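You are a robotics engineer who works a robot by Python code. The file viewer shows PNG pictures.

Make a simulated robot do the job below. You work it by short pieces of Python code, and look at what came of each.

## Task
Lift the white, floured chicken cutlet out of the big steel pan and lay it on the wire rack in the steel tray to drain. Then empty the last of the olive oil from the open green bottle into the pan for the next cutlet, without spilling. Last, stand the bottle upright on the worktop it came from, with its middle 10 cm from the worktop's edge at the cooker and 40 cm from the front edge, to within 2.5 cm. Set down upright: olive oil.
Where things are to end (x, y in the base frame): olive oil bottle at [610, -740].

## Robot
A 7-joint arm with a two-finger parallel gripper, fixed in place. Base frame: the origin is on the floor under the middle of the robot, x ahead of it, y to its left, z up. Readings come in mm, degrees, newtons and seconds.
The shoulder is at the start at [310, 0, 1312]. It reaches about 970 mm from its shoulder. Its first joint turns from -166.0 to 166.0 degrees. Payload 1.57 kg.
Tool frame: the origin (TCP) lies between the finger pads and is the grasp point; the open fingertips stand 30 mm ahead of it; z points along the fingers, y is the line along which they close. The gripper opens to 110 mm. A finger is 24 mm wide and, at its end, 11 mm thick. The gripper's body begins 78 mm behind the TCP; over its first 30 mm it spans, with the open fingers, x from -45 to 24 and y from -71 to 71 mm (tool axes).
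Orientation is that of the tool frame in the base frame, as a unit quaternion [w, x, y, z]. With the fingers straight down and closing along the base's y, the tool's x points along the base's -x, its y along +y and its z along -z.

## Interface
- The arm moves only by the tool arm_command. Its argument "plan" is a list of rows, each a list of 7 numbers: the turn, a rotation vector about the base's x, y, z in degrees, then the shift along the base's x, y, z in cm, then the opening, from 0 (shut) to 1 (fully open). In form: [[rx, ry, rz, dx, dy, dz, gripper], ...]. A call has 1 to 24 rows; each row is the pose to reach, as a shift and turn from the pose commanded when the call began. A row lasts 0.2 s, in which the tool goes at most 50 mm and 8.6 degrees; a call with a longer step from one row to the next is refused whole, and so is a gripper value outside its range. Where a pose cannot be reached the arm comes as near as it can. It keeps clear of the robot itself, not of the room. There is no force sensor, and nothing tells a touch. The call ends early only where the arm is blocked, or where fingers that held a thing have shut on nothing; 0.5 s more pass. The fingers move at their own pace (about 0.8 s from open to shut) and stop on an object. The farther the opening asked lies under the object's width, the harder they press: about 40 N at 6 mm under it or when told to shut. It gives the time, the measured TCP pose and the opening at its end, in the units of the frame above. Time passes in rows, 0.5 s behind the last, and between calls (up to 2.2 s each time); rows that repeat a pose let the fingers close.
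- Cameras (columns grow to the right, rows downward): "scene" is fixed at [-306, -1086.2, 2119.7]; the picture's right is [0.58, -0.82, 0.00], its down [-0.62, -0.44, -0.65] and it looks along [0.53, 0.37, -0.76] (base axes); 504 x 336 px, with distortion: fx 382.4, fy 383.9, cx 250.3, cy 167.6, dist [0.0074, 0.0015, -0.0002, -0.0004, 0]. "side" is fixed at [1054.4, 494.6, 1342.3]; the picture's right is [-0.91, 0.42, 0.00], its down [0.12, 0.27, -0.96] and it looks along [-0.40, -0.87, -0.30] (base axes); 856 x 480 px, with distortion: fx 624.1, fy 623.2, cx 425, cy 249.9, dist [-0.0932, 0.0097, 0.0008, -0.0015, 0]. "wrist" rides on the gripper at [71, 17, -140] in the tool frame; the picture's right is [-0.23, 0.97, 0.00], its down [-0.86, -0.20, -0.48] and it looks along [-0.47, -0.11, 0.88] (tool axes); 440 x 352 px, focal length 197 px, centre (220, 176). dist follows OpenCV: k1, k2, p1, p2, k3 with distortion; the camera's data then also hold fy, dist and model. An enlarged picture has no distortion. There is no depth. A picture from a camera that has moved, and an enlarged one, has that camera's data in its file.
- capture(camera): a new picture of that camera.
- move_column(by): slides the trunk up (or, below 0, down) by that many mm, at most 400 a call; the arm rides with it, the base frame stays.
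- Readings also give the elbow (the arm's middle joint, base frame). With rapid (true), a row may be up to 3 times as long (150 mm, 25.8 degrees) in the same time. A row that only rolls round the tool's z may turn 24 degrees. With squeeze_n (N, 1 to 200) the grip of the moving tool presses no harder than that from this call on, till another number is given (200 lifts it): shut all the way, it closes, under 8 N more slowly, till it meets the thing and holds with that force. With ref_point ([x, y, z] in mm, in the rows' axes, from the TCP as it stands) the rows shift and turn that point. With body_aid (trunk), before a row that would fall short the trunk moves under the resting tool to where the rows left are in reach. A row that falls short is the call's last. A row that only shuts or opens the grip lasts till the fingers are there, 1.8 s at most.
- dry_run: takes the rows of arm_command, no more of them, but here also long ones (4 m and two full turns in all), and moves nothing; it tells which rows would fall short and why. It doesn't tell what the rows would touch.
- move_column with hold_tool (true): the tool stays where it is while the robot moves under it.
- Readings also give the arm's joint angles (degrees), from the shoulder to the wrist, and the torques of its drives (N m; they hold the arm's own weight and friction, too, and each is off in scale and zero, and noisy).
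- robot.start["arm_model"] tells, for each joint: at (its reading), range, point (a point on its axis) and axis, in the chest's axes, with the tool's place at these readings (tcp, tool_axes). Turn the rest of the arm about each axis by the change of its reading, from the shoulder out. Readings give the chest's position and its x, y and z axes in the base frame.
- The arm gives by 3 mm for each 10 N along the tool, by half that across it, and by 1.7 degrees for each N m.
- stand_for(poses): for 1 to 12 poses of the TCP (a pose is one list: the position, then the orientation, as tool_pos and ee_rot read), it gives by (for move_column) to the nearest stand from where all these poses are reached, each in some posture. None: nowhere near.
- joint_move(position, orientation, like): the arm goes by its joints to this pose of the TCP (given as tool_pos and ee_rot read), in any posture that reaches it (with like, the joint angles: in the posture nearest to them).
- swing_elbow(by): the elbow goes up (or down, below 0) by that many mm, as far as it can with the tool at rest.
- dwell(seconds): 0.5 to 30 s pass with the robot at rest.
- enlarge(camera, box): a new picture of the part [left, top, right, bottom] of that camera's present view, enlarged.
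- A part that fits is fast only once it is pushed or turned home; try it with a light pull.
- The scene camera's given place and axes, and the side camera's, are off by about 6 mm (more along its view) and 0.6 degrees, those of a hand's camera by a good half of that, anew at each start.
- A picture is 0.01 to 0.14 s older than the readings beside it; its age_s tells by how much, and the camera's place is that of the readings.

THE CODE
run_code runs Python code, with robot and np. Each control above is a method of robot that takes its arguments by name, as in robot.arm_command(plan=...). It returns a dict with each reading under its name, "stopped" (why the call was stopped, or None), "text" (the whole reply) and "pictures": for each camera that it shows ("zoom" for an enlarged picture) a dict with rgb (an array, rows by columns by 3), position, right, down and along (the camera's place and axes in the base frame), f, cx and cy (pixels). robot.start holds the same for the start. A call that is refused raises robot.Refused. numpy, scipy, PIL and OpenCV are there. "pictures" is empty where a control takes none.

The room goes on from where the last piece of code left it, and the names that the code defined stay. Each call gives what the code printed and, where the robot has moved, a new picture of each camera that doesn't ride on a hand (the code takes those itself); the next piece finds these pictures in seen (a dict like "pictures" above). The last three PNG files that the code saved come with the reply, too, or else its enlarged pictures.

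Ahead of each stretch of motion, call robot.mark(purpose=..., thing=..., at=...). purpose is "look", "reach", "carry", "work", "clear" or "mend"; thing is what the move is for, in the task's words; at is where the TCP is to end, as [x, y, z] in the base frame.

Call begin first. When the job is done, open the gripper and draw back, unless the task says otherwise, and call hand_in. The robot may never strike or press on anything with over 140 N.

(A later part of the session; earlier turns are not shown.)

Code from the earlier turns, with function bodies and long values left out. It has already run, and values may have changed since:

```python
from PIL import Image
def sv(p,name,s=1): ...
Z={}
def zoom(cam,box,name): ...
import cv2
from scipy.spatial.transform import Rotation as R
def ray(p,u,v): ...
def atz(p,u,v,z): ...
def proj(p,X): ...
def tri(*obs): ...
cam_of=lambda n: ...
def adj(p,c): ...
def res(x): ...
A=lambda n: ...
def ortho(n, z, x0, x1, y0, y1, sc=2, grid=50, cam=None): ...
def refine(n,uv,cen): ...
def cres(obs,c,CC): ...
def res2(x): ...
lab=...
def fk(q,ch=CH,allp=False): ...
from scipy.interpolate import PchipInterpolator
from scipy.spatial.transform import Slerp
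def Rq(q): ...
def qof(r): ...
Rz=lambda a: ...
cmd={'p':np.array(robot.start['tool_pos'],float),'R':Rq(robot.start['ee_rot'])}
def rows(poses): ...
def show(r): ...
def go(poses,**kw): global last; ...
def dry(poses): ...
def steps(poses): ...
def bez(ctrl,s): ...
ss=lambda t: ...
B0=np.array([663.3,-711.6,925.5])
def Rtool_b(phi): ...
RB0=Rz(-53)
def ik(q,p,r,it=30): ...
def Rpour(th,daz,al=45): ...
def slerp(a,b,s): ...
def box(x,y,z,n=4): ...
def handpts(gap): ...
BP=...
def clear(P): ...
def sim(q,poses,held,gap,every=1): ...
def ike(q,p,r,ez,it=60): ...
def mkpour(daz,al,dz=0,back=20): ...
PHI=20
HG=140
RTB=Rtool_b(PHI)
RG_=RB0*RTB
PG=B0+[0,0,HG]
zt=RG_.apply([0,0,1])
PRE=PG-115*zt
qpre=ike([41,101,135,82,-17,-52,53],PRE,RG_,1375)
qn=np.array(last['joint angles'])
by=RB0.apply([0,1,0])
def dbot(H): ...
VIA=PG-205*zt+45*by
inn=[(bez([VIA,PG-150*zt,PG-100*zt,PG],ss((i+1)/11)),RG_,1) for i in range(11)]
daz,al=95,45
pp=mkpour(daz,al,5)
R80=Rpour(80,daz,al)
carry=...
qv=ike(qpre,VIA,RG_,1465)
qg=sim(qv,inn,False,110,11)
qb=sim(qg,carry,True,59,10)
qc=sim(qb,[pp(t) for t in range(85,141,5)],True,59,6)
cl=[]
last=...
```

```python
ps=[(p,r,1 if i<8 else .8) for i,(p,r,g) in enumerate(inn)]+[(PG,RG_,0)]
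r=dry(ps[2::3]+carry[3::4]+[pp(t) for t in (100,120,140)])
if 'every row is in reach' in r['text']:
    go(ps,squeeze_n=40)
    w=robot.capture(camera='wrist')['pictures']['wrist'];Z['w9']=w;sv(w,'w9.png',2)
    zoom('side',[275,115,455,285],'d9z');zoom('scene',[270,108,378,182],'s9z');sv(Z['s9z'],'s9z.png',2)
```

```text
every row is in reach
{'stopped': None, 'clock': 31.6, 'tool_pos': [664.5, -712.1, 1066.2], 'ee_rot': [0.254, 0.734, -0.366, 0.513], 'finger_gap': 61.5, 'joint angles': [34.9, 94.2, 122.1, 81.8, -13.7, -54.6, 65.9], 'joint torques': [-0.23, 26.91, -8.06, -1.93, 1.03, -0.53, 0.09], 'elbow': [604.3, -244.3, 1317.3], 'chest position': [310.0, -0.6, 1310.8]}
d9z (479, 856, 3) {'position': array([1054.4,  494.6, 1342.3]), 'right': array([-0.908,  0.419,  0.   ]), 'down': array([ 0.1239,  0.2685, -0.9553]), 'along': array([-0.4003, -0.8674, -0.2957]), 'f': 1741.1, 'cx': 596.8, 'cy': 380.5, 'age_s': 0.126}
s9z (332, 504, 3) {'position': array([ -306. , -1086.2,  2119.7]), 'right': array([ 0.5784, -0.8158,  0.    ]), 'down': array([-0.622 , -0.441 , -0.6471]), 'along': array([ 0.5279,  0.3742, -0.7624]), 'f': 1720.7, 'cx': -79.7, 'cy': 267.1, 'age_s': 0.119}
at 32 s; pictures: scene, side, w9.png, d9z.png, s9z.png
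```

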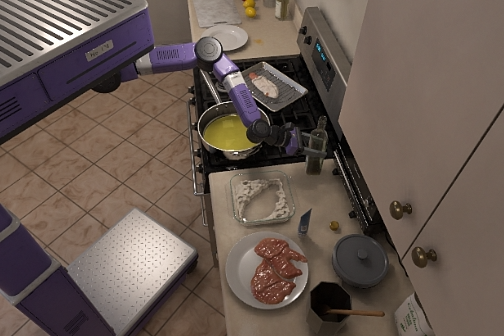

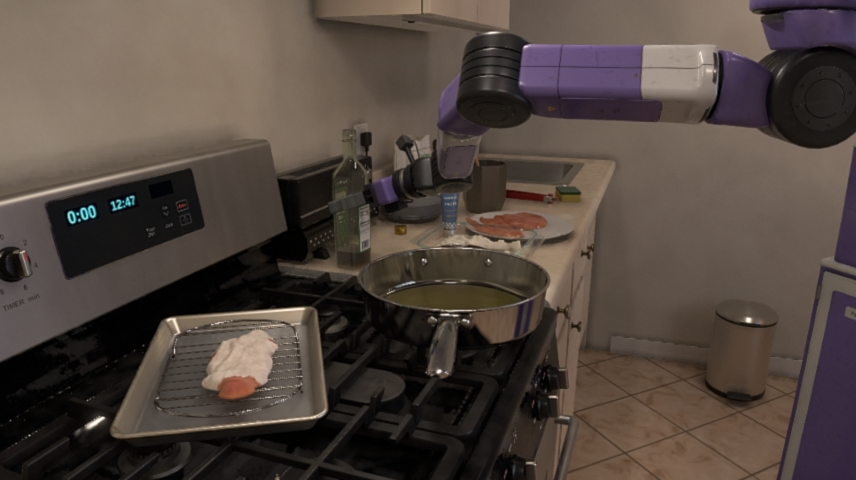

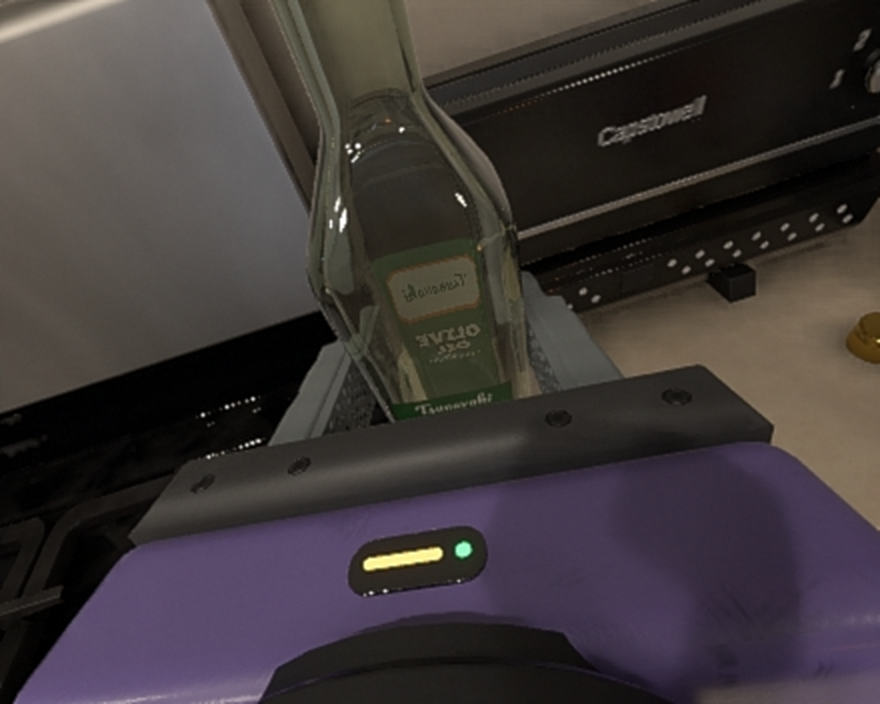

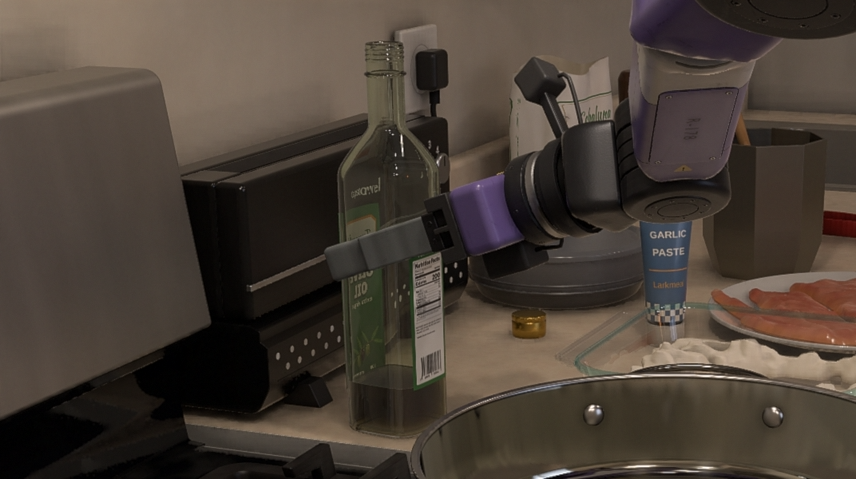

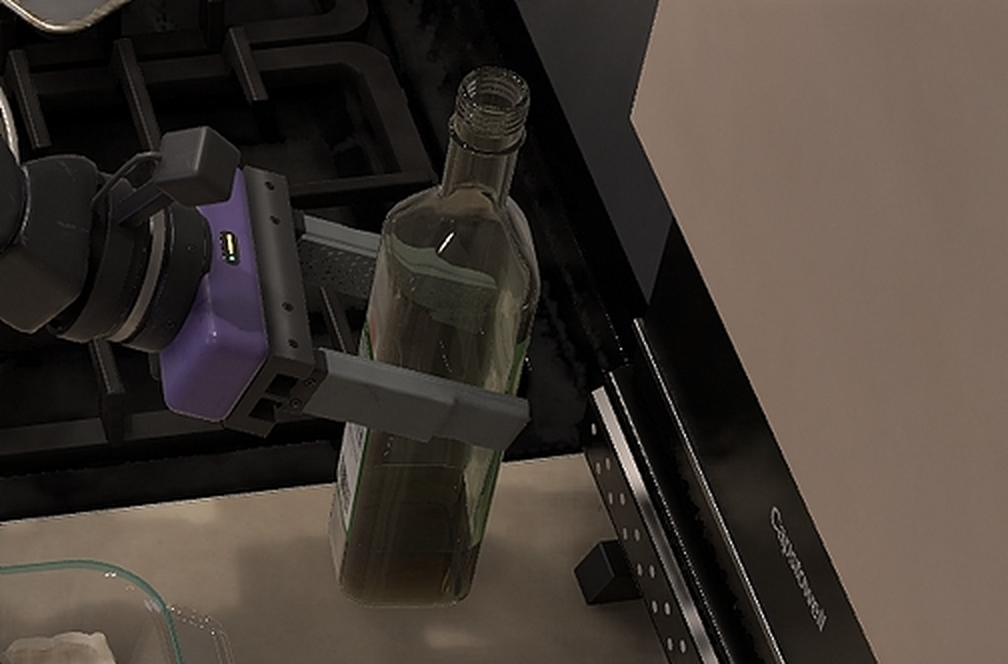

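```python
GRASP=dict(p=np.array(last['tool_pos']),R=Rq(last['ee_rot']))
daz,al=90,45;pp=mkpour(daz,al,5);R80=Rpour(80,daz,al)
n=24
carry=[(bez([PG,PG+[0,0,75],pp(80)[0]+[0,-50,35],pp(80)[0]],ss((i+1)/n)),slerp(RB0,R80,ss((i-1)/22))*RTB,0) for i in range(n)]
steps(carry);qb=sim(last['joint angles'],carry,True,62,3)
r=dry(carry)
if 'every row is in reach' in r['text']:
    robot.mark(purpose='carry',thing='olive oil bottle',at=[float(x) for x in pp(80)[0].round()])
    go(carry)
    w=robot.capture(camera='wrist')['pictures']['wrist'];Z['w10']=w;sv(w,'w10.png',2)
    zoom('side',[340,130,580,350],'d10z');zoom('scene',[185,80,320,190],'s10z');sv(Z['s10z'],'s10z.png',2)
    qc=sim(last['joint angles'],[pp(t) for t in range(85,141,5)],True,62,2)
```

```text
n 24 mm [1, 3, 5, 6, 7, 8, 10, 11, 13, 14, 16, 17, 17, 17, 16, 15, 14, 12, 10, 8, 6, 5, 3, 1] deg [0.0, 0.0, 0.7, 2.1, 3.3, 4.4, 5.3, 6.1, 6.8, 7.3, 7.7, 8.0, 8.1, 8.1, 8.0, 7.7, 7.3, 6.8, 6.1, 5.3, 4.4, 3.3, 2.1, 0.7]
[ 663 -711 1075] [ 35  95 122  83 -14 -55  66] el [ 606 -243 1324] wr [ 525 -529 1158] hand (81, 30, 1052) ('bot', (177, 38, 934), 0, [664, -710, 1221])
[ 660 -702 1094] [ 34  95 118  85 -17 -61  61] el [ 609 -240 1326] wr [ 510 -530 1176] hand (88, 43, 1066) ('bot', (172, 47, 951), 7, [674, -688, 1240])
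[ 652 -675 1112] [ 32  93 111  90 -19 -74  50] el [ 614 -234 1319] wr [ 482 -524 1198] hand (90, 61, 1073) ('bot', (158, 65, 970), 21, [685, -634, 1249])
[ 639 -631 1120] [ 30  89 104  96 -22 -88  35] el [ 620 -225 1299] wr [ 453 -511 1219] hand (86, 92, 1070) ('bot', (136, 86, 989), 37, [686, -554, 1236])
[ 626 -583 1116] [  28   84   96  102  -25 -101   19] el [ 627 -212 1268] wr [ 437 -493 1239] hand (79, 132, 1060) ('bot', (101, 104, 1006), 54, [670, -471, 1202])
[ 618 -543 1106] [  26   78   88  106  -27 -109    4] el [ 630 -195 1232] wr [ 438 -476 1254] hand (43, 163, 1048) ('bot', (65, 114, 1019), 68, [645, -410, 1161])
[ 615 -520 1096] [  24   73   83  108  -27 -113   -6] el [ 629 -182 1202] wr [ 448 -464 1262] hand (26, 182, 1040) ('bot', (46, 118, 1027), 76, [624, -378, 1129])
[ 615 -513 1092] [  23   71   81  108  -28 -114  -10] el [ 628 -177 1191] wr [ 454 -460 1265] hand (21, 188, 1035) ('bot', (41, 118, 1030), 80, [615, -369, 1117])
every row is in reach
{'stopped': None, 'clock': 36.8, 'tool_pos': [615.2, -515.6, 1091.4], 'ee_rot': [0.318, 0.72, 0.581, 0.205], 'finger_gap': 61.5, 'joint angles': [22.3, 81.2, 89.8, 108.7, -38.7, -107.6, -20.5], 'joint torques': [0.01, 23.56, -11.28, 1.73, 1.42, -0.18, 0.15], 'elbow': [644.8, -177.7, 1251.5], 'chest position': [310.0, -0.5, 1311.3]}
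d10z (479, 856, 3) {'position': array([1054.4,  494.6, 1342.3]), 'right': array([-0.908,  0.419,  0.   ]), 'down': array([ 0.1239,  0.2685, -0.9553]), 'along': array([-0.4003, -0.8674, -0.2957]), 'f': 1344.0, 'cx': 351.2, 'cy': 261.3, 'age_s': 0.127}
s10z (332, 504, 3) {'position': array([ -306. , -1086.2,  2119.7]), 'right': array([ 0.5784, -0.8158,  0.    ]), 'down': array([-0.622 , -0.441 , -0.6471]), 'along': array([ 0.5279,  0.3742, -0.7624]), 'f': 1157.8, 'cx': 245.1, 'cy': 264.1, 'age_s': 0.119}
[ 615 -516 1091] [  19   79   91  113  -32 -103  -26] el [ 652 -157 1238] wr [ 454 -433 1252] hand (24, 189, 1034) ('bot', (40, 114, 1053), 90, [615, -369, 1091])
[ 615 -513 1090] [  15   76   93  118  -23 -100  -32] el [ 658 -132 1220] wr [ 454 -404 1235] hand (29, 193, 1034) ('bot', (35, 118, 1043), 99, [615, -369, 1065])
[ 615 -507 1097] [ 11  74  95 123 -14 -96 -38] el [ 663 -105 1204] wr [ 454 -374 1221] hand (38, 200, 1043) ('bot', (39, 127, 1034), 110, [615, -369, 1047])
[ 615 -496 1108] [  6  71  97 128  -5 -93 -43] el [ 664  -77 1186] wr [ 454 -343 1207] hand (50, 211, 1058) ('bot', (46, 142, 1022), 119, [615, -369, 1035])
[ 615 -481 1122] [  2  69 100 132   6 -90 -49] el [ 663  -46 1168] wr [ 454 -314 1192] hand (65, 224, 1073) ('bot', (57, 162, 1016), 130, [615, -369, 1027])
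[ 615 -463 1135] [ -4  66 104 135  17 -86 -54] el [ 657  -14 1149] wr [ 454 -286 1176] hand (71, 240, 1063) ('bot', (70, 188, 1014), 140, [615, -369, 1023])
at 37 s; pictures: scene, side, w10.png, d10z.png, s10z.png
```

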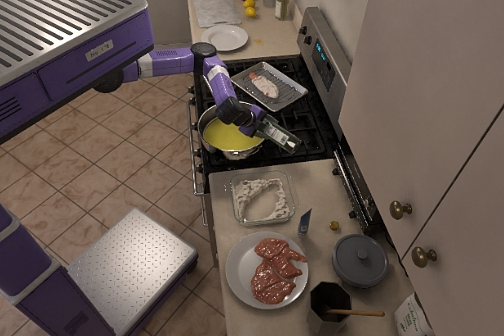

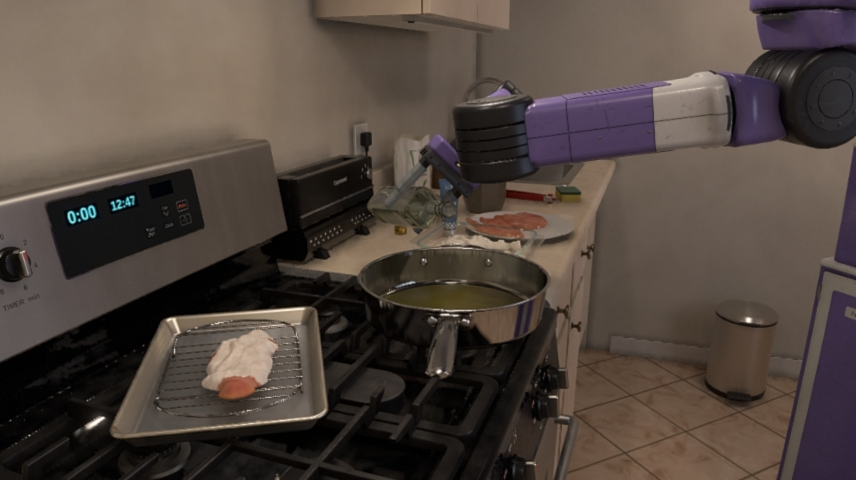

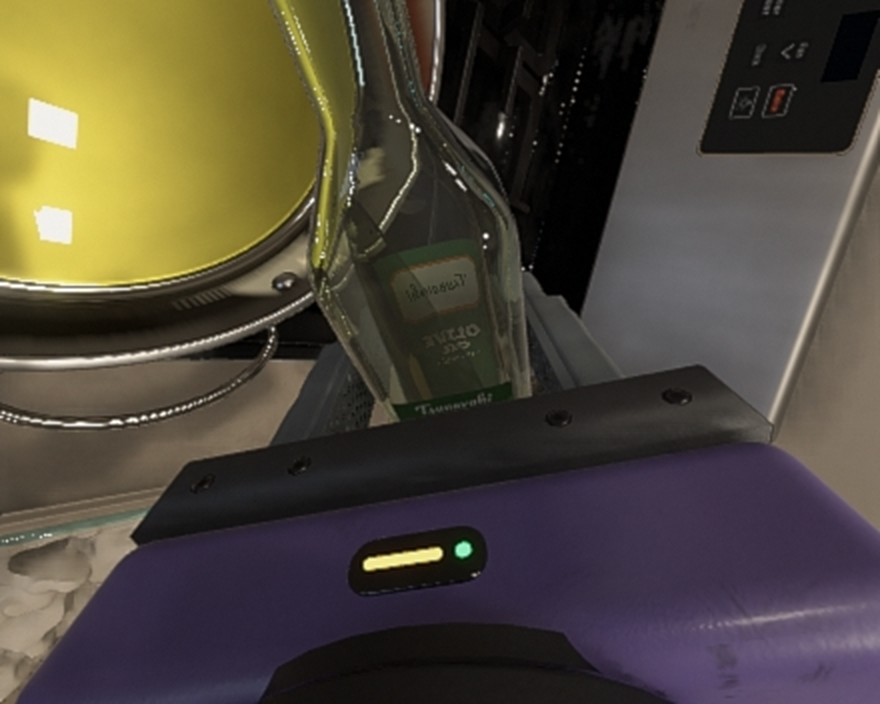

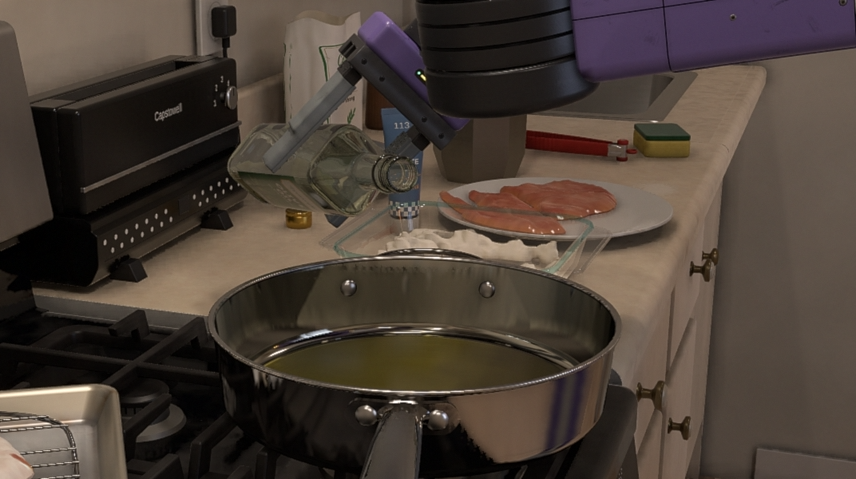

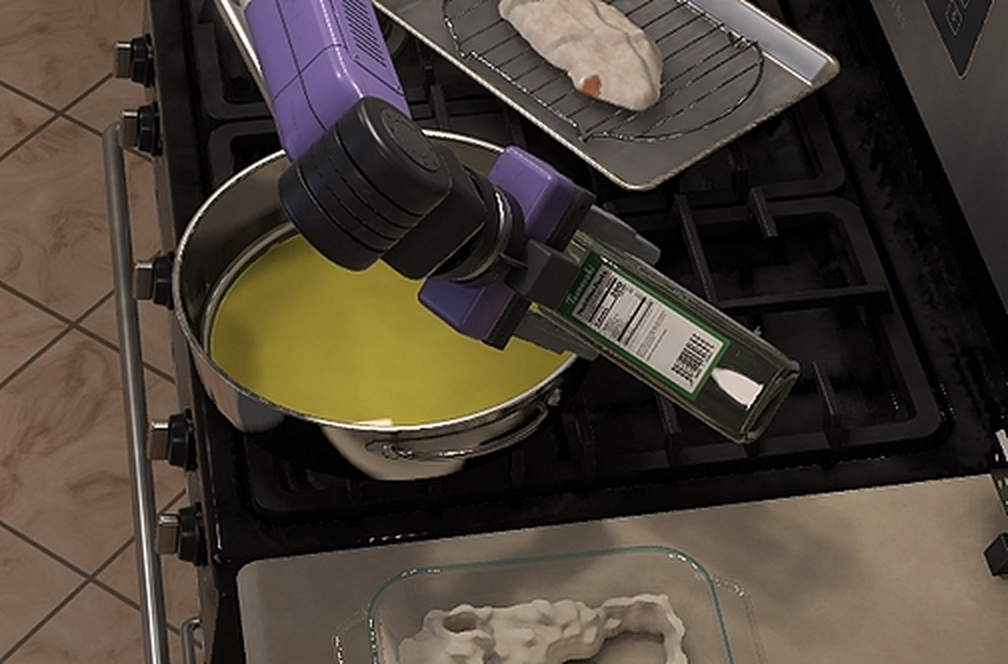

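```python
print(proj(A('d10z'),[615,-369,1117]))
robot.mark(purpose='work',thing='pour olive oil into the pan',at=[float(x) for x in pp(140)[0].round()])
th=PchipInterpolator([0,1,5,18,24],[80,81.5,90,103,112])(np.arange(1,25))
go([pp(t) for t in th])
w=robot.capture(camera='wrist')['pictures']['wrist'];Z['w11']=w;sv(w,'w11.png',2)
zoom('side',[340,170,580,350],'d11z');zoom('scene',[185,80,320,190],'s11z');sv(Z['s11z'],'s11z.png',2)
```

```text
[[401.73006497 173.79189741]]
{'stopped': None, 'clock': 41.9, 'tool_pos': [615.6, -504.2, 1098.7], 'ee_rot': [0.503, 0.605, 0.616, 0.037], 'finger_gap': 61.5, 'joint angles': [10.2, 76.2, 97.0, 124.4, -14.1, -95.3, -41.7], 'joint torques': [0.17, 20.64, -10.59, 2.83, 1.86, 0.07, 0.14], 'elbow': [666.9, -101.2, 1217.5], 'chest position': [311.3, 0.1, 1310.7]}
d11z (479, 856, 3) {'position': array([1054.4,  494.6, 1342.3]), 'right': array([-0.908,  0.419,  0.   ]), 'down': array([ 0.1239,  0.2685, -0.9553]), 'along': array([-0.4003, -0.8674, -0.2957]), 'f': 1644.4, 'cx': 334.2, 'cy': 212.6, 'age_s': 0.127}
s11z (332, 504, 3) {'position': array([ -306. , -1086.2,  2119.7]), 'right': array([ 0.5784, -0.8158,  0.    ]), 'down': array([-0.622 , -0.441 , -0.6471]), 'along': array([ 0.5279,  0.3742, -0.7624]), 'f': 1157.8, 'cx': 245.1, 'cy': 264.1, 'age_s': 0.123}
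at 43 s; pictures: scene, side, w11.png, d11z.png, s11z.png
```

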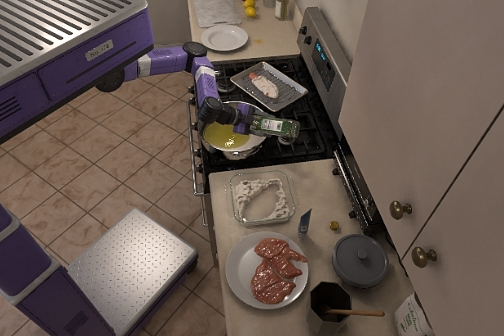

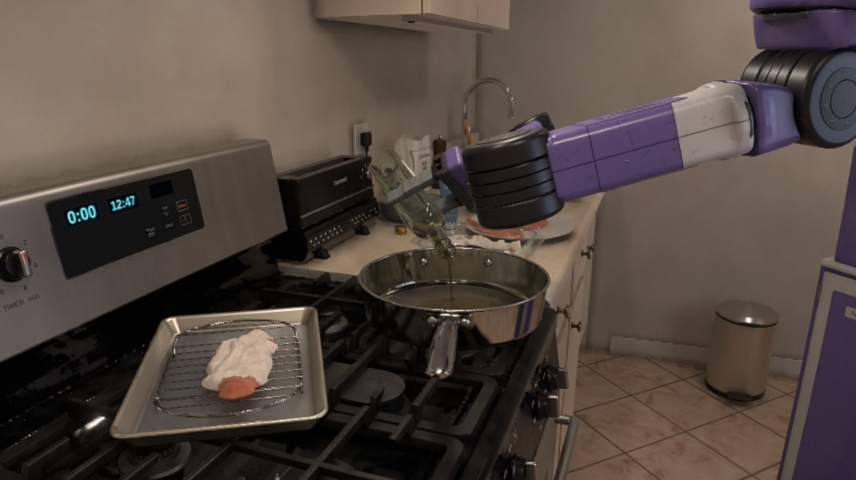

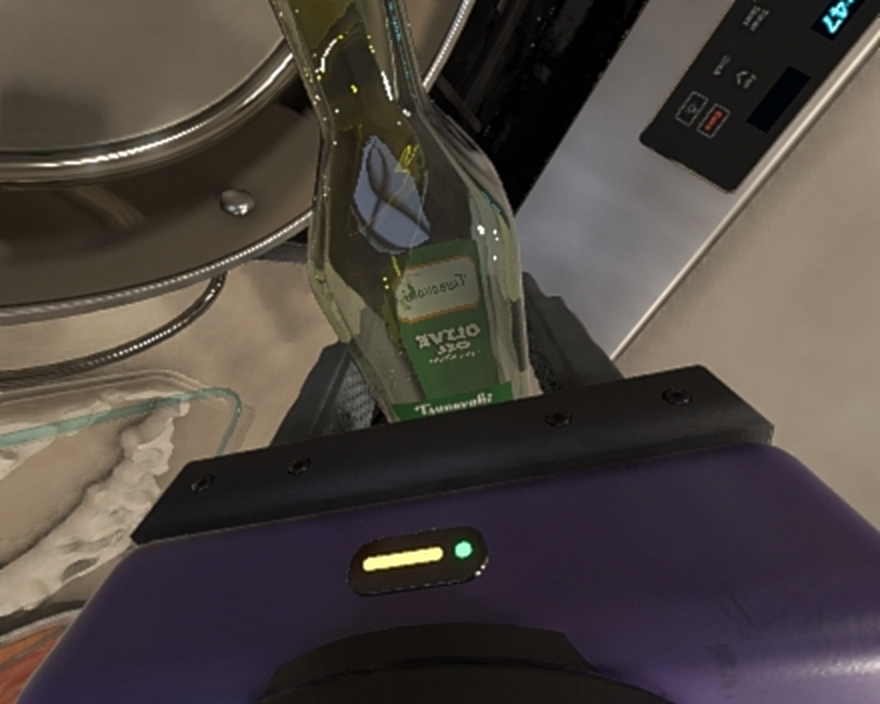

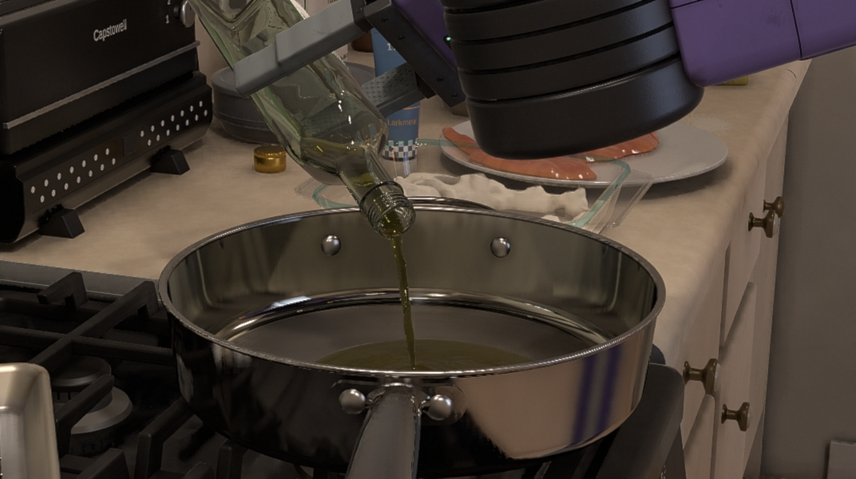

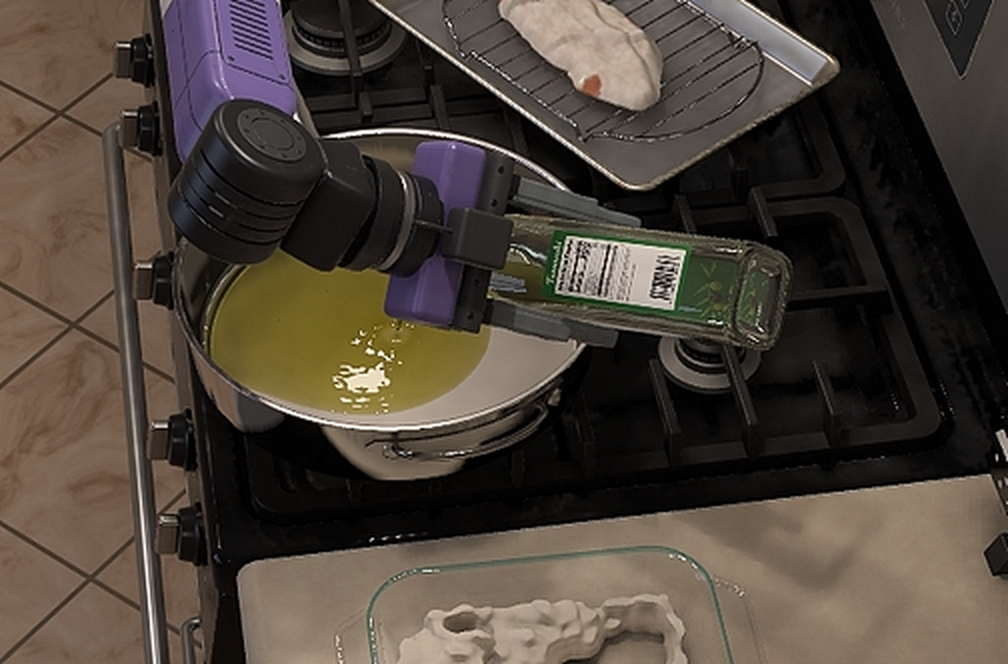

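```python
th=[112+28*ss((i+1)/18) for i in range(18)]
go([pp(t) for t in th])
show(robot.dwell(seconds=3))
w=robot.capture(camera='wrist')['pictures']['wrist'];Z['w12']=w;sv(w,'w12.png',2)
zoom('side',[370,190,530,320],'d12z');zoom('scene',[185,80,320,190],'s12z');sv(Z['s12z'],'s12z.png',2)
```

```text
{'stopped': None, 'clock': 48.5, 'tool_pos': [614.7, -463.8, 1135.7], 'ee_rot': [0.634, 0.466, 0.606, -0.112], 'finger_gap': 61.5, 'joint angles': [-2.7, 69.2, 105.2, 135.2, 15.3, -87.5, -57.4], 'joint torques': [0.0, 17.51, -9.96, 4.66, 2.09, 0.21, 0.08], 'elbow': [663.8, -19.2, 1167.0], 'chest position': [311.2, 0.3, 1310.3]}
{'stopped': None, 'clock': 51.6, 'tool_pos': [614.7, -463.9, 1135.6], 'ee_rot': [0.634, 0.466, 0.606, -0.112], 'finger_gap': 61.5, 'joint angles': [-2.7, 69.2, 105.2, 135.2, 15.2, -87.5, -57.4], 'joint torques': [-0.47, 17.08, -9.67, 4.94, 2.11, 0.19, 0.18], 'elbow': [664.0, -20.8, 1164.5], 'chest position': [311.2, 0.3, 1310.3]}
d12z (479, 856, 3) {'position': array([1054.4,  494.6, 1342.3]), 'right': array([-0.908,  0.419,  0.   ]), 'down': array([ 0.1239,  0.2685, -0.9553]), 'along': array([-0.4003, -0.8674, -0.2957]), 'f': 2287.0, 'cx': 335.4, 'cy': 220.8, 'age_s': 0.121}
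s12z (332, 504, 3) {'position': array([ -306. , -1086.2,  2119.7]), 'right': array([ 0.5784, -0.8158,  0.    ]), 'down': array([-0.622 , -0.441 , -0.6471]), 'along': array([ 0.5279,  0.3742, -0.7624]), 'f': 1157.8, 'cx': 245.1, 'cy': 264.1, 'age_s': 0.127}
at 52 s; pictures: scene, side, w12.png, d12z.png, s12z.png
```

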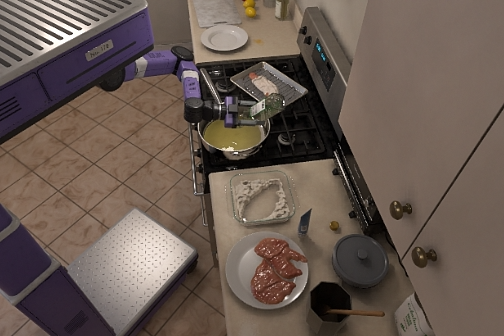

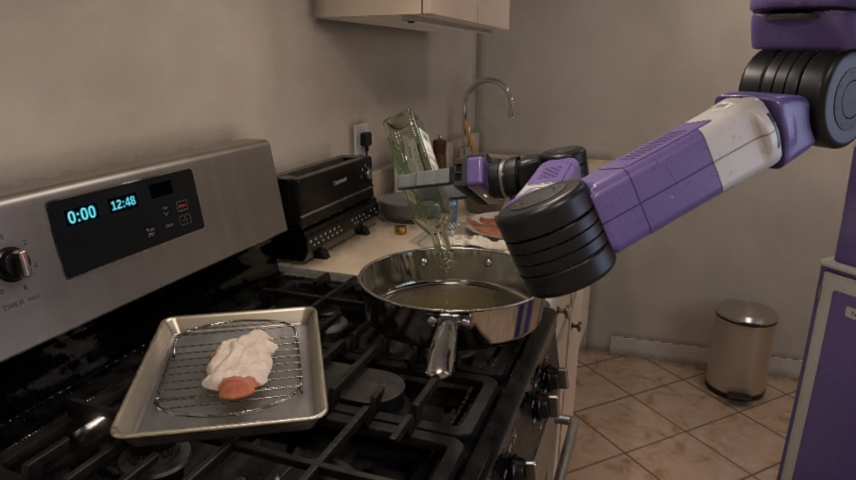

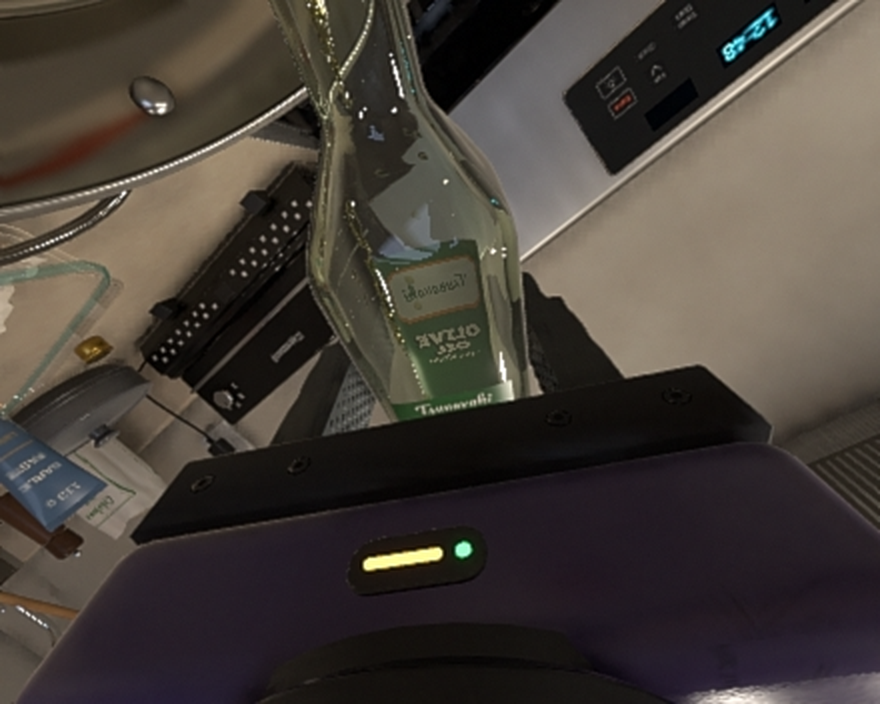

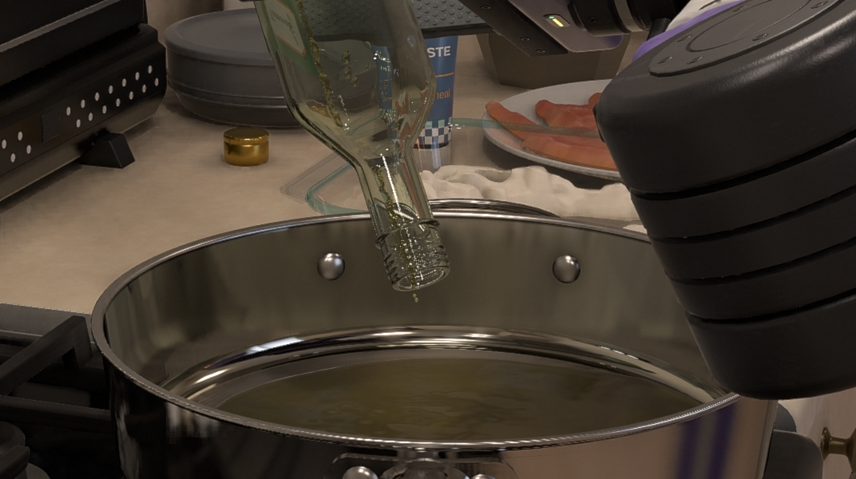

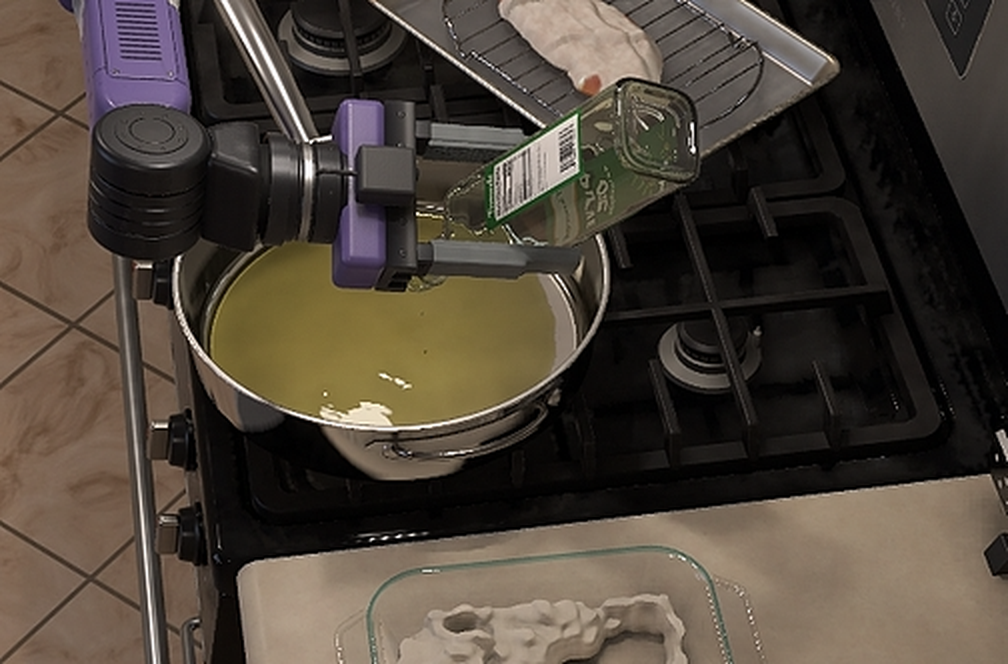

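```python
last=robot.dwell(seconds=10);show(last)
zoom('side',[400,215,490,300],'d13z');zoom('side',[360,100,490,290],'d13y');zoom('scene',[200,85,290,160],'s13z');sv(Z['s13z'],'s13z.png',2)
```

```text
{'stopped': None, 'clock': 64.4, 'tool_pos': [614.6, -463.9, 1135.6], 'ee_rot': [0.634, 0.466, 0.606, -0.112], 'finger_gap': 61.5, 'joint angles': [-2.7, 69.2, 105.2, 135.2, 15.2, -87.5, -57.4], 'joint torques': [-0.27, 17.29, -9.55, 4.88, 2.06, 0.22, 0.12], 'elbow': [664.0, -20.8, 1164.5], 'chest position': [311.2, 0.3, 1310.3]}
d13z (479, 856, 3) {'position': array([1054.4,  494.6, 1342.3]), 'right': array([-0.908,  0.419,  0.   ]), 'down': array([ 0.1239,  0.2685, -0.9553]), 'along': array([-0.4003, -0.8674, -0.2957]), 'f': 3504.2, 'cx': 315.3, 'cy': 196.7, 'age_s': 0.072}
d13y (479, 856, 3) {'position': array([1054.4,  494.6, 1342.3]), 'right': array([-0.908,  0.419,  0.   ]), 'down': array([ 0.1239,  0.2685, -0.9553]), 'along': array([-0.4003, -0.8674, -0.2957]), 'f': 1562.4, 'cx': 427.7, 'cy': 378.4, 'age_s': 0.086}
s13z (332, 504, 3) {'position': array([ -306. , -1086.2,  2119.7]), 'right': array([ 0.5784, -0.8158,  0.    ]), 'down': array([-0.622 , -0.441 , -0.6471]), 'along': array([ 0.5279,  0.3742, -0.7624]), 'f': 1700.0, 'cx': 275.4, 'cy': 365.3, 'age_s': 0.091}
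at 65 s; pictures: scene, side, d13z.png, d13y.png, s13z.png
```

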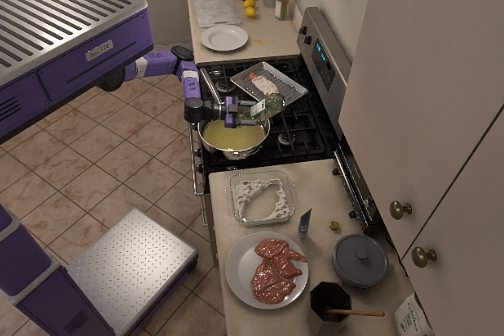

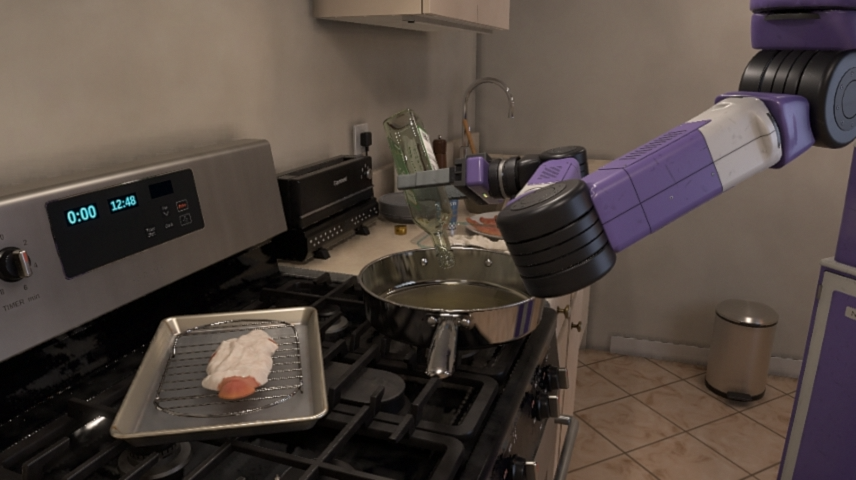

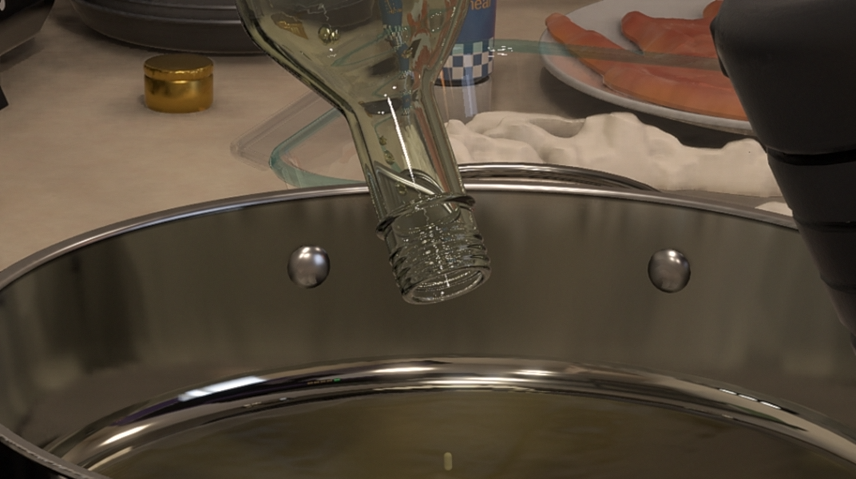

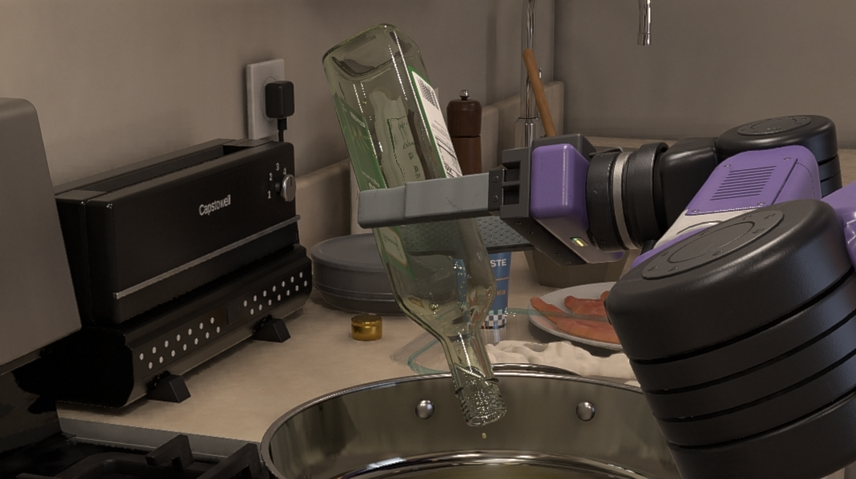

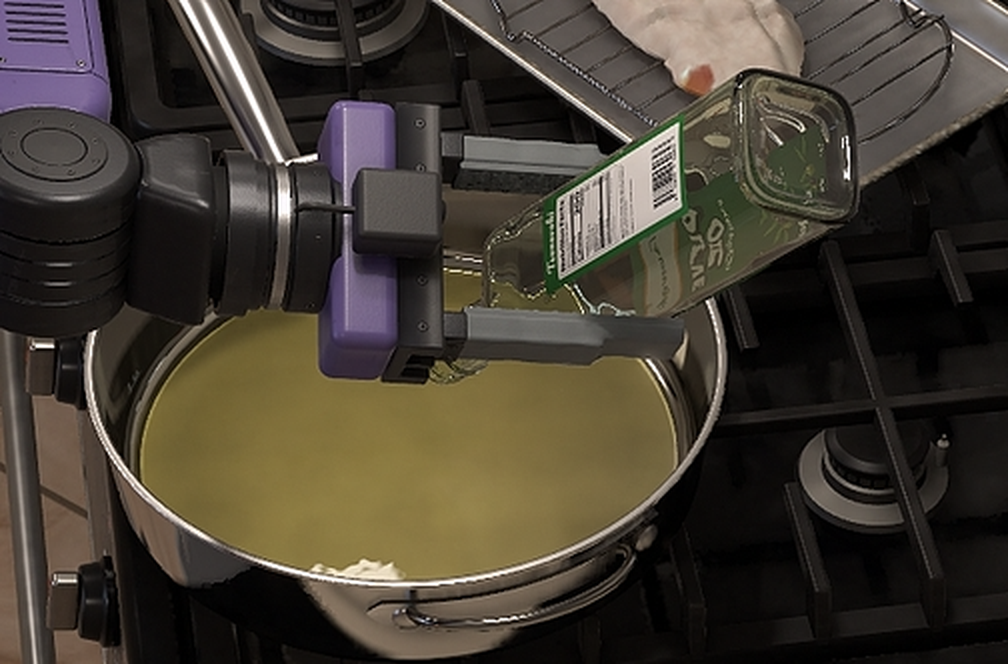

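```python
last=robot.dwell(seconds=6)
zoom('scene',[200,140,370,252],'s14')
im=np.hstack([ortho('s14',982,250,800,-900,-350,1.4),ortho('s14',925.5,250,800,-900,-350,1.4)]);Image.fromarray(im).save('o.png')
PE=np.array([611,-737.5,PG[2]])
def dishclear(P):
    dep=(P[:,0]-P[:,1])/2**.5;lat=(P[:,0]+P[:,1])/2**.5
    return np.sqrt(np.maximum(dep-880,0)**2+np.maximum(lat+25,0)**2+np.maximum(P[:,2]-988,0)**2).min()
# one flowing path: un-tilt over the pan, then on to above the place
PA=PE+[0,0,22]
key=[pp(t) for t in np.linspace(140,80,31)]
for s_ in np.linspace(0,1,61)[1:]:
    u=min(1,s_/.86);key.append((bez([pp(80)[0],pp(80)[0]+[10,-25,50],PE+[15,5,125],PA],s_),slerp(R80,RB0,1-(1-u)**1.6)*RTB,0))
KP=np.array([k[0] for k in key]);KR=R.concatenate([k[1] for k in key])
cost=np.r_[0,np.cumsum(np.hypot(np.linalg.norm(np.diff(KP,axis=0),axis=1)/22,np.degrees((KR[1:]*KR[:-1].inv()).magnitude())/7))]
print(cost[30],cost[-1])
def samp(c):return (np.array([np.interp(c,cost,KP[:,j]) for j in range(3)]),Slerp(cost,KR)(min(c,cost[-1])),0)
def trap(n,a=3):
    v=np.minimum(1,np.minimum(np.arange(1,n+1),np.arange(n,0,-1))/(a+1));return np.cumsum(v)/v.sum()
back1=[samp(c) for c in trap(13)*cost[30]];back2=[samp(c) for c in cost[30]+trap(24)*(cost[-1]-cost[30])]
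steps(back1+back2);sim(last['joint angles'],back1+back2,True,62,3)
print([int(dishclear((r*RTB.inv()).apply(BP-[0,0,HG])+p)) for p,r,g in back2])
dry((back1+back2)[::2]+[(PE,RG_,0)]);zoom('side',[400,215,490,300],'d14z')
```

```text
s14 (332, 504, 3) {'position': array([ -306. , -1086.2,  2119.7]), 'right': array([ 0.5784, -0.8158,  0.    ]), 'down': array([-0.622 , -0.441 , -0.6471]), 'along': array([ 0.5279,  0.3742, -0.7624]), 'f': 1134.2, 'cx': 148.9, 'cy': 81.8, 'age_s': 0.079}
9.409019444697611 31.79566618221802
n 37 mm [3, 6, 9, 11, 11, 10, 8, 6, 4, 2, 1, 1, 1, 1, 3, 5, 7, 8, 8, 9, 10, 10, 11, 12, 12, 13, 13, 14, 14, 15, 16, 17, 18, 22, 18, 12, 6] deg [1.3, 2.6, 4.0, 5.5, 5.6, 5.8, 6.0, 6.3, 6.5, 6.6, 4.9, 3.3, 1.6, 1.8, 3.6, 5.4, 7.1, 7.1, 7.0, 6.9, 6.8, 6.7, 6.6, 6.5, 6.4, 6.2, 6.1, 6.0, 5.9, 5.7, 5.5, 5.2, 4.7, 2.5, 0.0, 0.0, 0.0]
[ 615 -478 1124] [  1  71 103 132   7 -90 -53] el [ 668  -44 1181] wr [ 454 -308 1189] hand (68, 227, 1071) ('bot', (59, 167, 1015), 132, [615, -369, 1026])
[ 615 -502 1102] [  9  75  98 126 -11 -94 -44] el [ 668  -94 1211] wr [ 454 -358 1213] hand (44, 205, 1050) ('bot', (42, 134, 1027), 115, [615, -369, 1040])
[ 615 -515 1090] [ 17  80  94 117 -28 -99 -33] el [ 659 -143 1244] wr [ 454 -414 1241] hand (27, 191, 1033) ('bot', (36, 116, 1046), 96, [615, -369, 1073])
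[ 615 -514 1091] [  22   84   92  109  -40 -105  -24] el [ 648 -176 1268] wr [ 454 -455 1263] hand (21, 188, 1035) ('bot', (41, 117, 1033), 81, [615, -369, 1113])
[ 616 -516 1095] [  23   86   94  109  -41 -105  -19] el [ 646 -182 1280] wr [ 449 -459 1262] hand (25, 185, 1039) ('bot', (45, 120, 1027), 77, [623, -373, 1128])
[ 618 -529 1109] [  25   91  100  109  -39 -102   -7] el [ 641 -194 1313] wr [ 436 -458 1253] hand (42, 173, 1051) ('bot', (62, 128, 1019), 66, [648, -398, 1168])
[ 620 -552 1123] [ 27  97 107 109 -35 -97   7] el [ 632 -205 1347] wr [ 430 -459 1244] hand (65, 159, 1067) ('bot', (87, 132, 1011), 53, [665, -443, 1211])
[ 622 -582 1136] [ 29 102 112 108 -32 -90  20] el [ 621 -215 1375] wr [ 435 -465 1237] hand (82, 139, 1085) ('bot', (107, 130, 1007), 39, [669, -501, 1249])
[ 622 -620 1145] [ 32 105 117 104 -29 -80  34] el [ 608 -226 1396] wr [ 446 -478 1234] hand (95, 118, 1103) ('bot', (124, 120, 1006), 26, [661, -568, 1277])
[ 622 -663 1148] [ 35 108 122  99 -27 -70  46] el [ 593 -240 1408] wr [ 462 -499 1231] hand (116, 96, 1115) ('bot', (145, 101, 1004), 13, [645, -638, 1291])
[ 619 -711 1135] [ 40 107 127  90 -25 -59  58] el [ 575 -262 1402] wr [ 478 -531 1217] hand (134, 62, 1111) ('bot', (175, 70, 993), 1, [622, -708, 1281])
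[ 612 -737 1093] [ 44 102 130  82 -22 -56  59] el [ 561 -285 1365] wr [ 474 -555 1176] hand (116, 47, 1071) ('bot', (198, 56, 953), 0, [612, -737, 1240])
[ 611 -738 1088] [ 44 101 130  81 -21 -56  59] el [ 561 -286 1360] wr [ 474 -555 1171] hand (112, 47, 1065) ('bot', (199, 56, 947), 0, [611, -738, 1234])
[42, 40, 37, 34, 31, 28, 25, 23, 21, 20, 20, 20, 19, 18, 19, 19, 17, 20, 24, 31, 39, 43, 43, 43]
every row is in reach
d14z (479, 856, 3) {'position': array([1054.4,  494.6, 1342.3]), 'right': array([-0.908,  0.419,  0.   ]), 'down': array([ 0.1239,  0.2685, -0.9553]), 'along': array([-0.4003, -0.8674, -0.2957]), 'f': 3504.2, 'cx': 315.3, 'cy': 196.7, 'age_s': 0.086}
at 71 s; pictures: scene, side, s14.png, o.png, d14z.png
```

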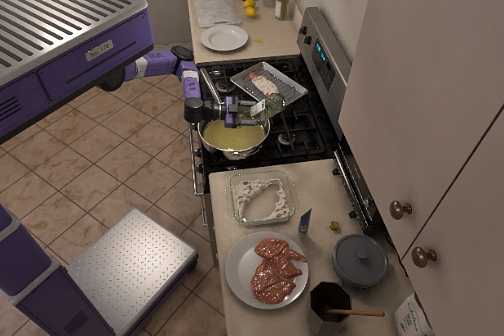

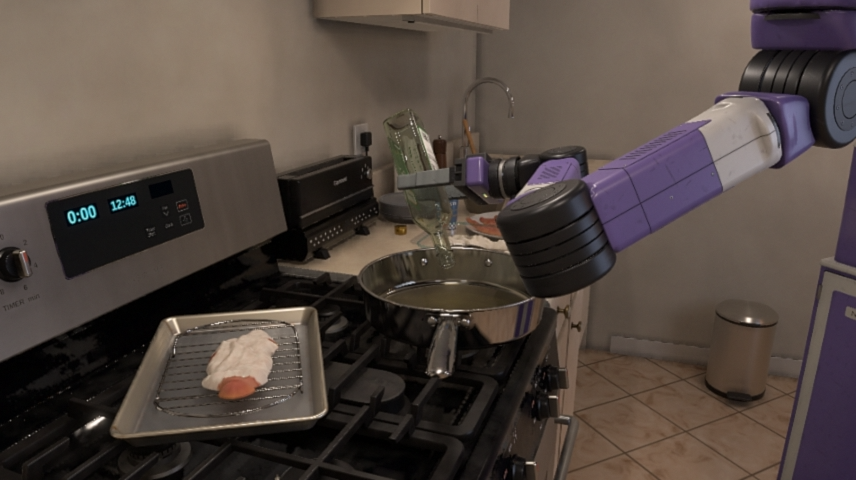

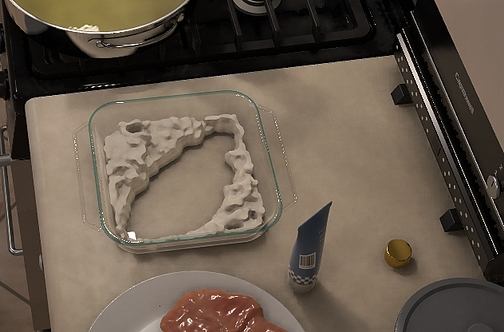

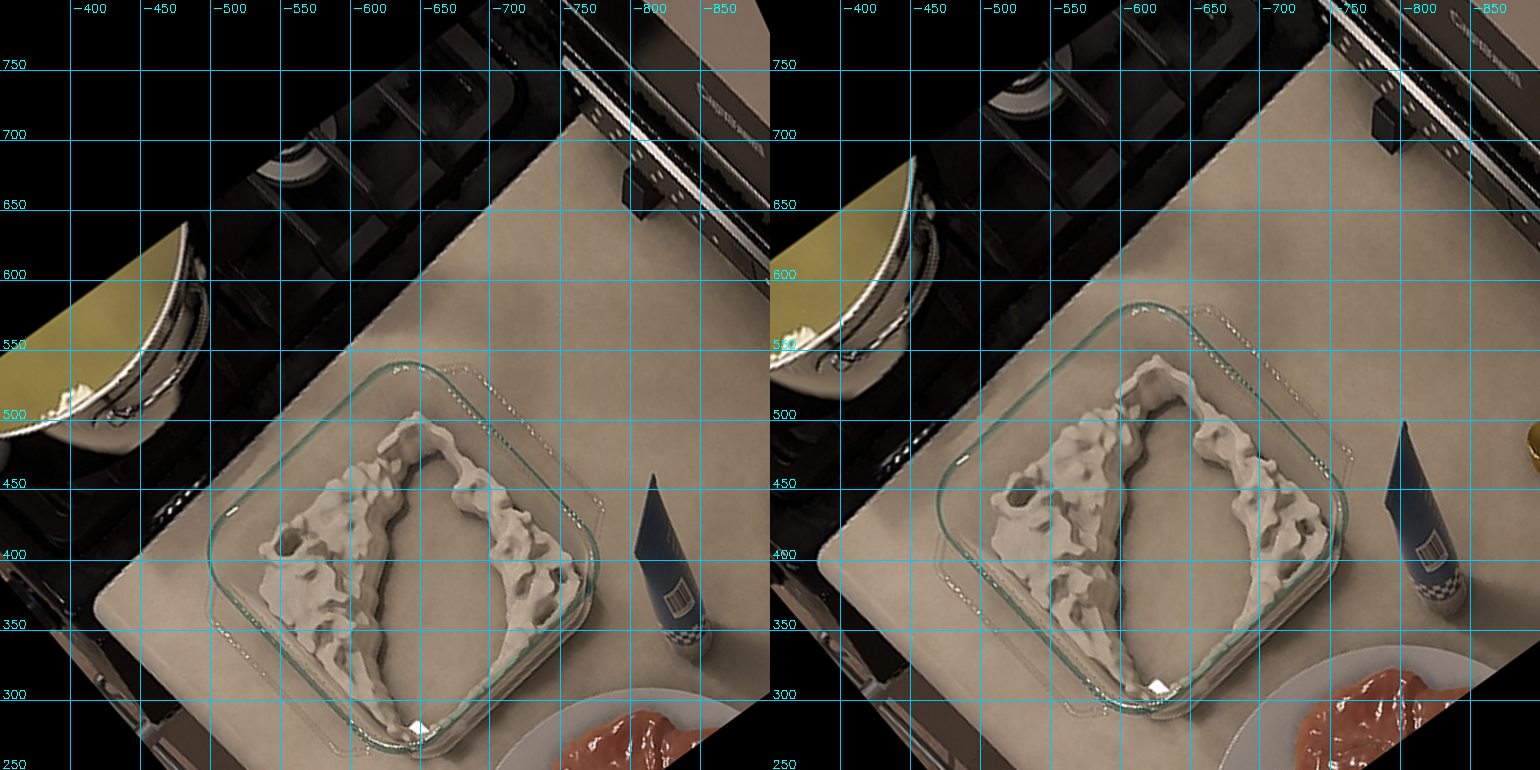

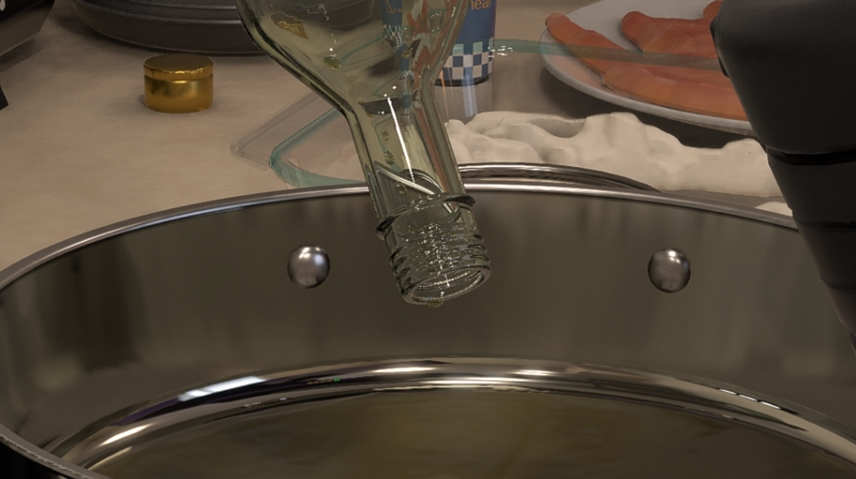

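```python
robot.mark(purpose='carry',thing='olive oil bottle',at=[float(x) for x in PE.round()])
r=go(back1)
if not r['stopped']: go(back2)
w=robot.capture(camera='wrist')['pictures']['wrist'];Z['w15']=w
Image.fromarray(np.hstack([Z['w9']['rgb'],w['rgb']]).astype('uint8')).resize((1760,704),Image.LANCZOS).save('w15.png')
zoom('side',[285,105,465,275],'d15z');zoom('scene',[265,118,373,202],'s15z');sv(Z['s15z'],'s15z.png',2)
Tn=np.array(last['tool_pos']);dR=Rq(last['ee_rot'])*GRASP['R'].inv();print(dR.as_rotvec(degrees=True))
mo=Tn+dR.apply(np.array([662.5,-712.5,1212.2])-GRASP['p']);print(mo,proj(A('d15z'),mo),2*proj(A('s15z'),mo))
```

```text
{'stopped': None, 'clock': 74.4, 'tool_pos': [615.5, -513.3, 1090.6], 'ee_rot': [0.318, 0.722, 0.58, 0.203], 'finger_gap': 61.5, 'joint angles': [22.4, 86.8, 94.8, 108.7, -43.9, -103.0, -25.2], 'joint torques': [-0.14, 22.88, -10.87, 1.24, 1.46, -0.32, 0.06], 'elbow': [648.3, -179.0, 1290.9], 'chest position': [311.6, -1.6, 1313.6]}
{'stopped': None, 'clock': 80.1, 'tool_pos': [610.4, -737.9, 1088.1], 'ee_rot': [0.256, 0.733, -0.363, 0.514], 'finger_gap': 61.5, 'joint angles': [42.5, 98.8, 125.5, 81.9, -20.0, -57.8, 62.4], 'joint torques': [-0.18, 29.52, -9.35, -3.01, 1.52, -0.68, 0.12], 'elbow': [569.6, -282.0, 1348.1], 'chest position': [311.9, -1.8, 1310.4]}
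d15z (479, 856, 3) {'position': array([1054.4,  494.6, 1342.3]), 'right': array([-0.908,  0.419,  0.   ]), 'down': array([ 0.1239,  0.2685, -0.9553]), 'along': array([-0.4003, -0.8674, -0.2957]), 'f': 1741.1, 'cx': 568.7, 'cy': 408.7, 'age_s': 0.097}
s15z (332, 504, 3) {'position': array([ -306. , -1086.2,  2119.7]), 'right': array([ 0.5784, -0.8158,  0.    ]), 'down': array([-0.622 , -0.441 , -0.6471]), 'along': array([ 0.5279,  0.3742, -0.7624]), 'f': 1516.3, 'cx': -20.4, 'cy': 195.7, 'age_s': 0.083}
[-0.41579373  0.0283157   0.12197533]
[ 608.47188209 -737.24465845 1234.10004414] [[415.31853159  34.82796459]] [[533.56959537  53.09736762]]
at 81 s; pictures: scene, side, w15.png, d15z.png, s15z.png
```

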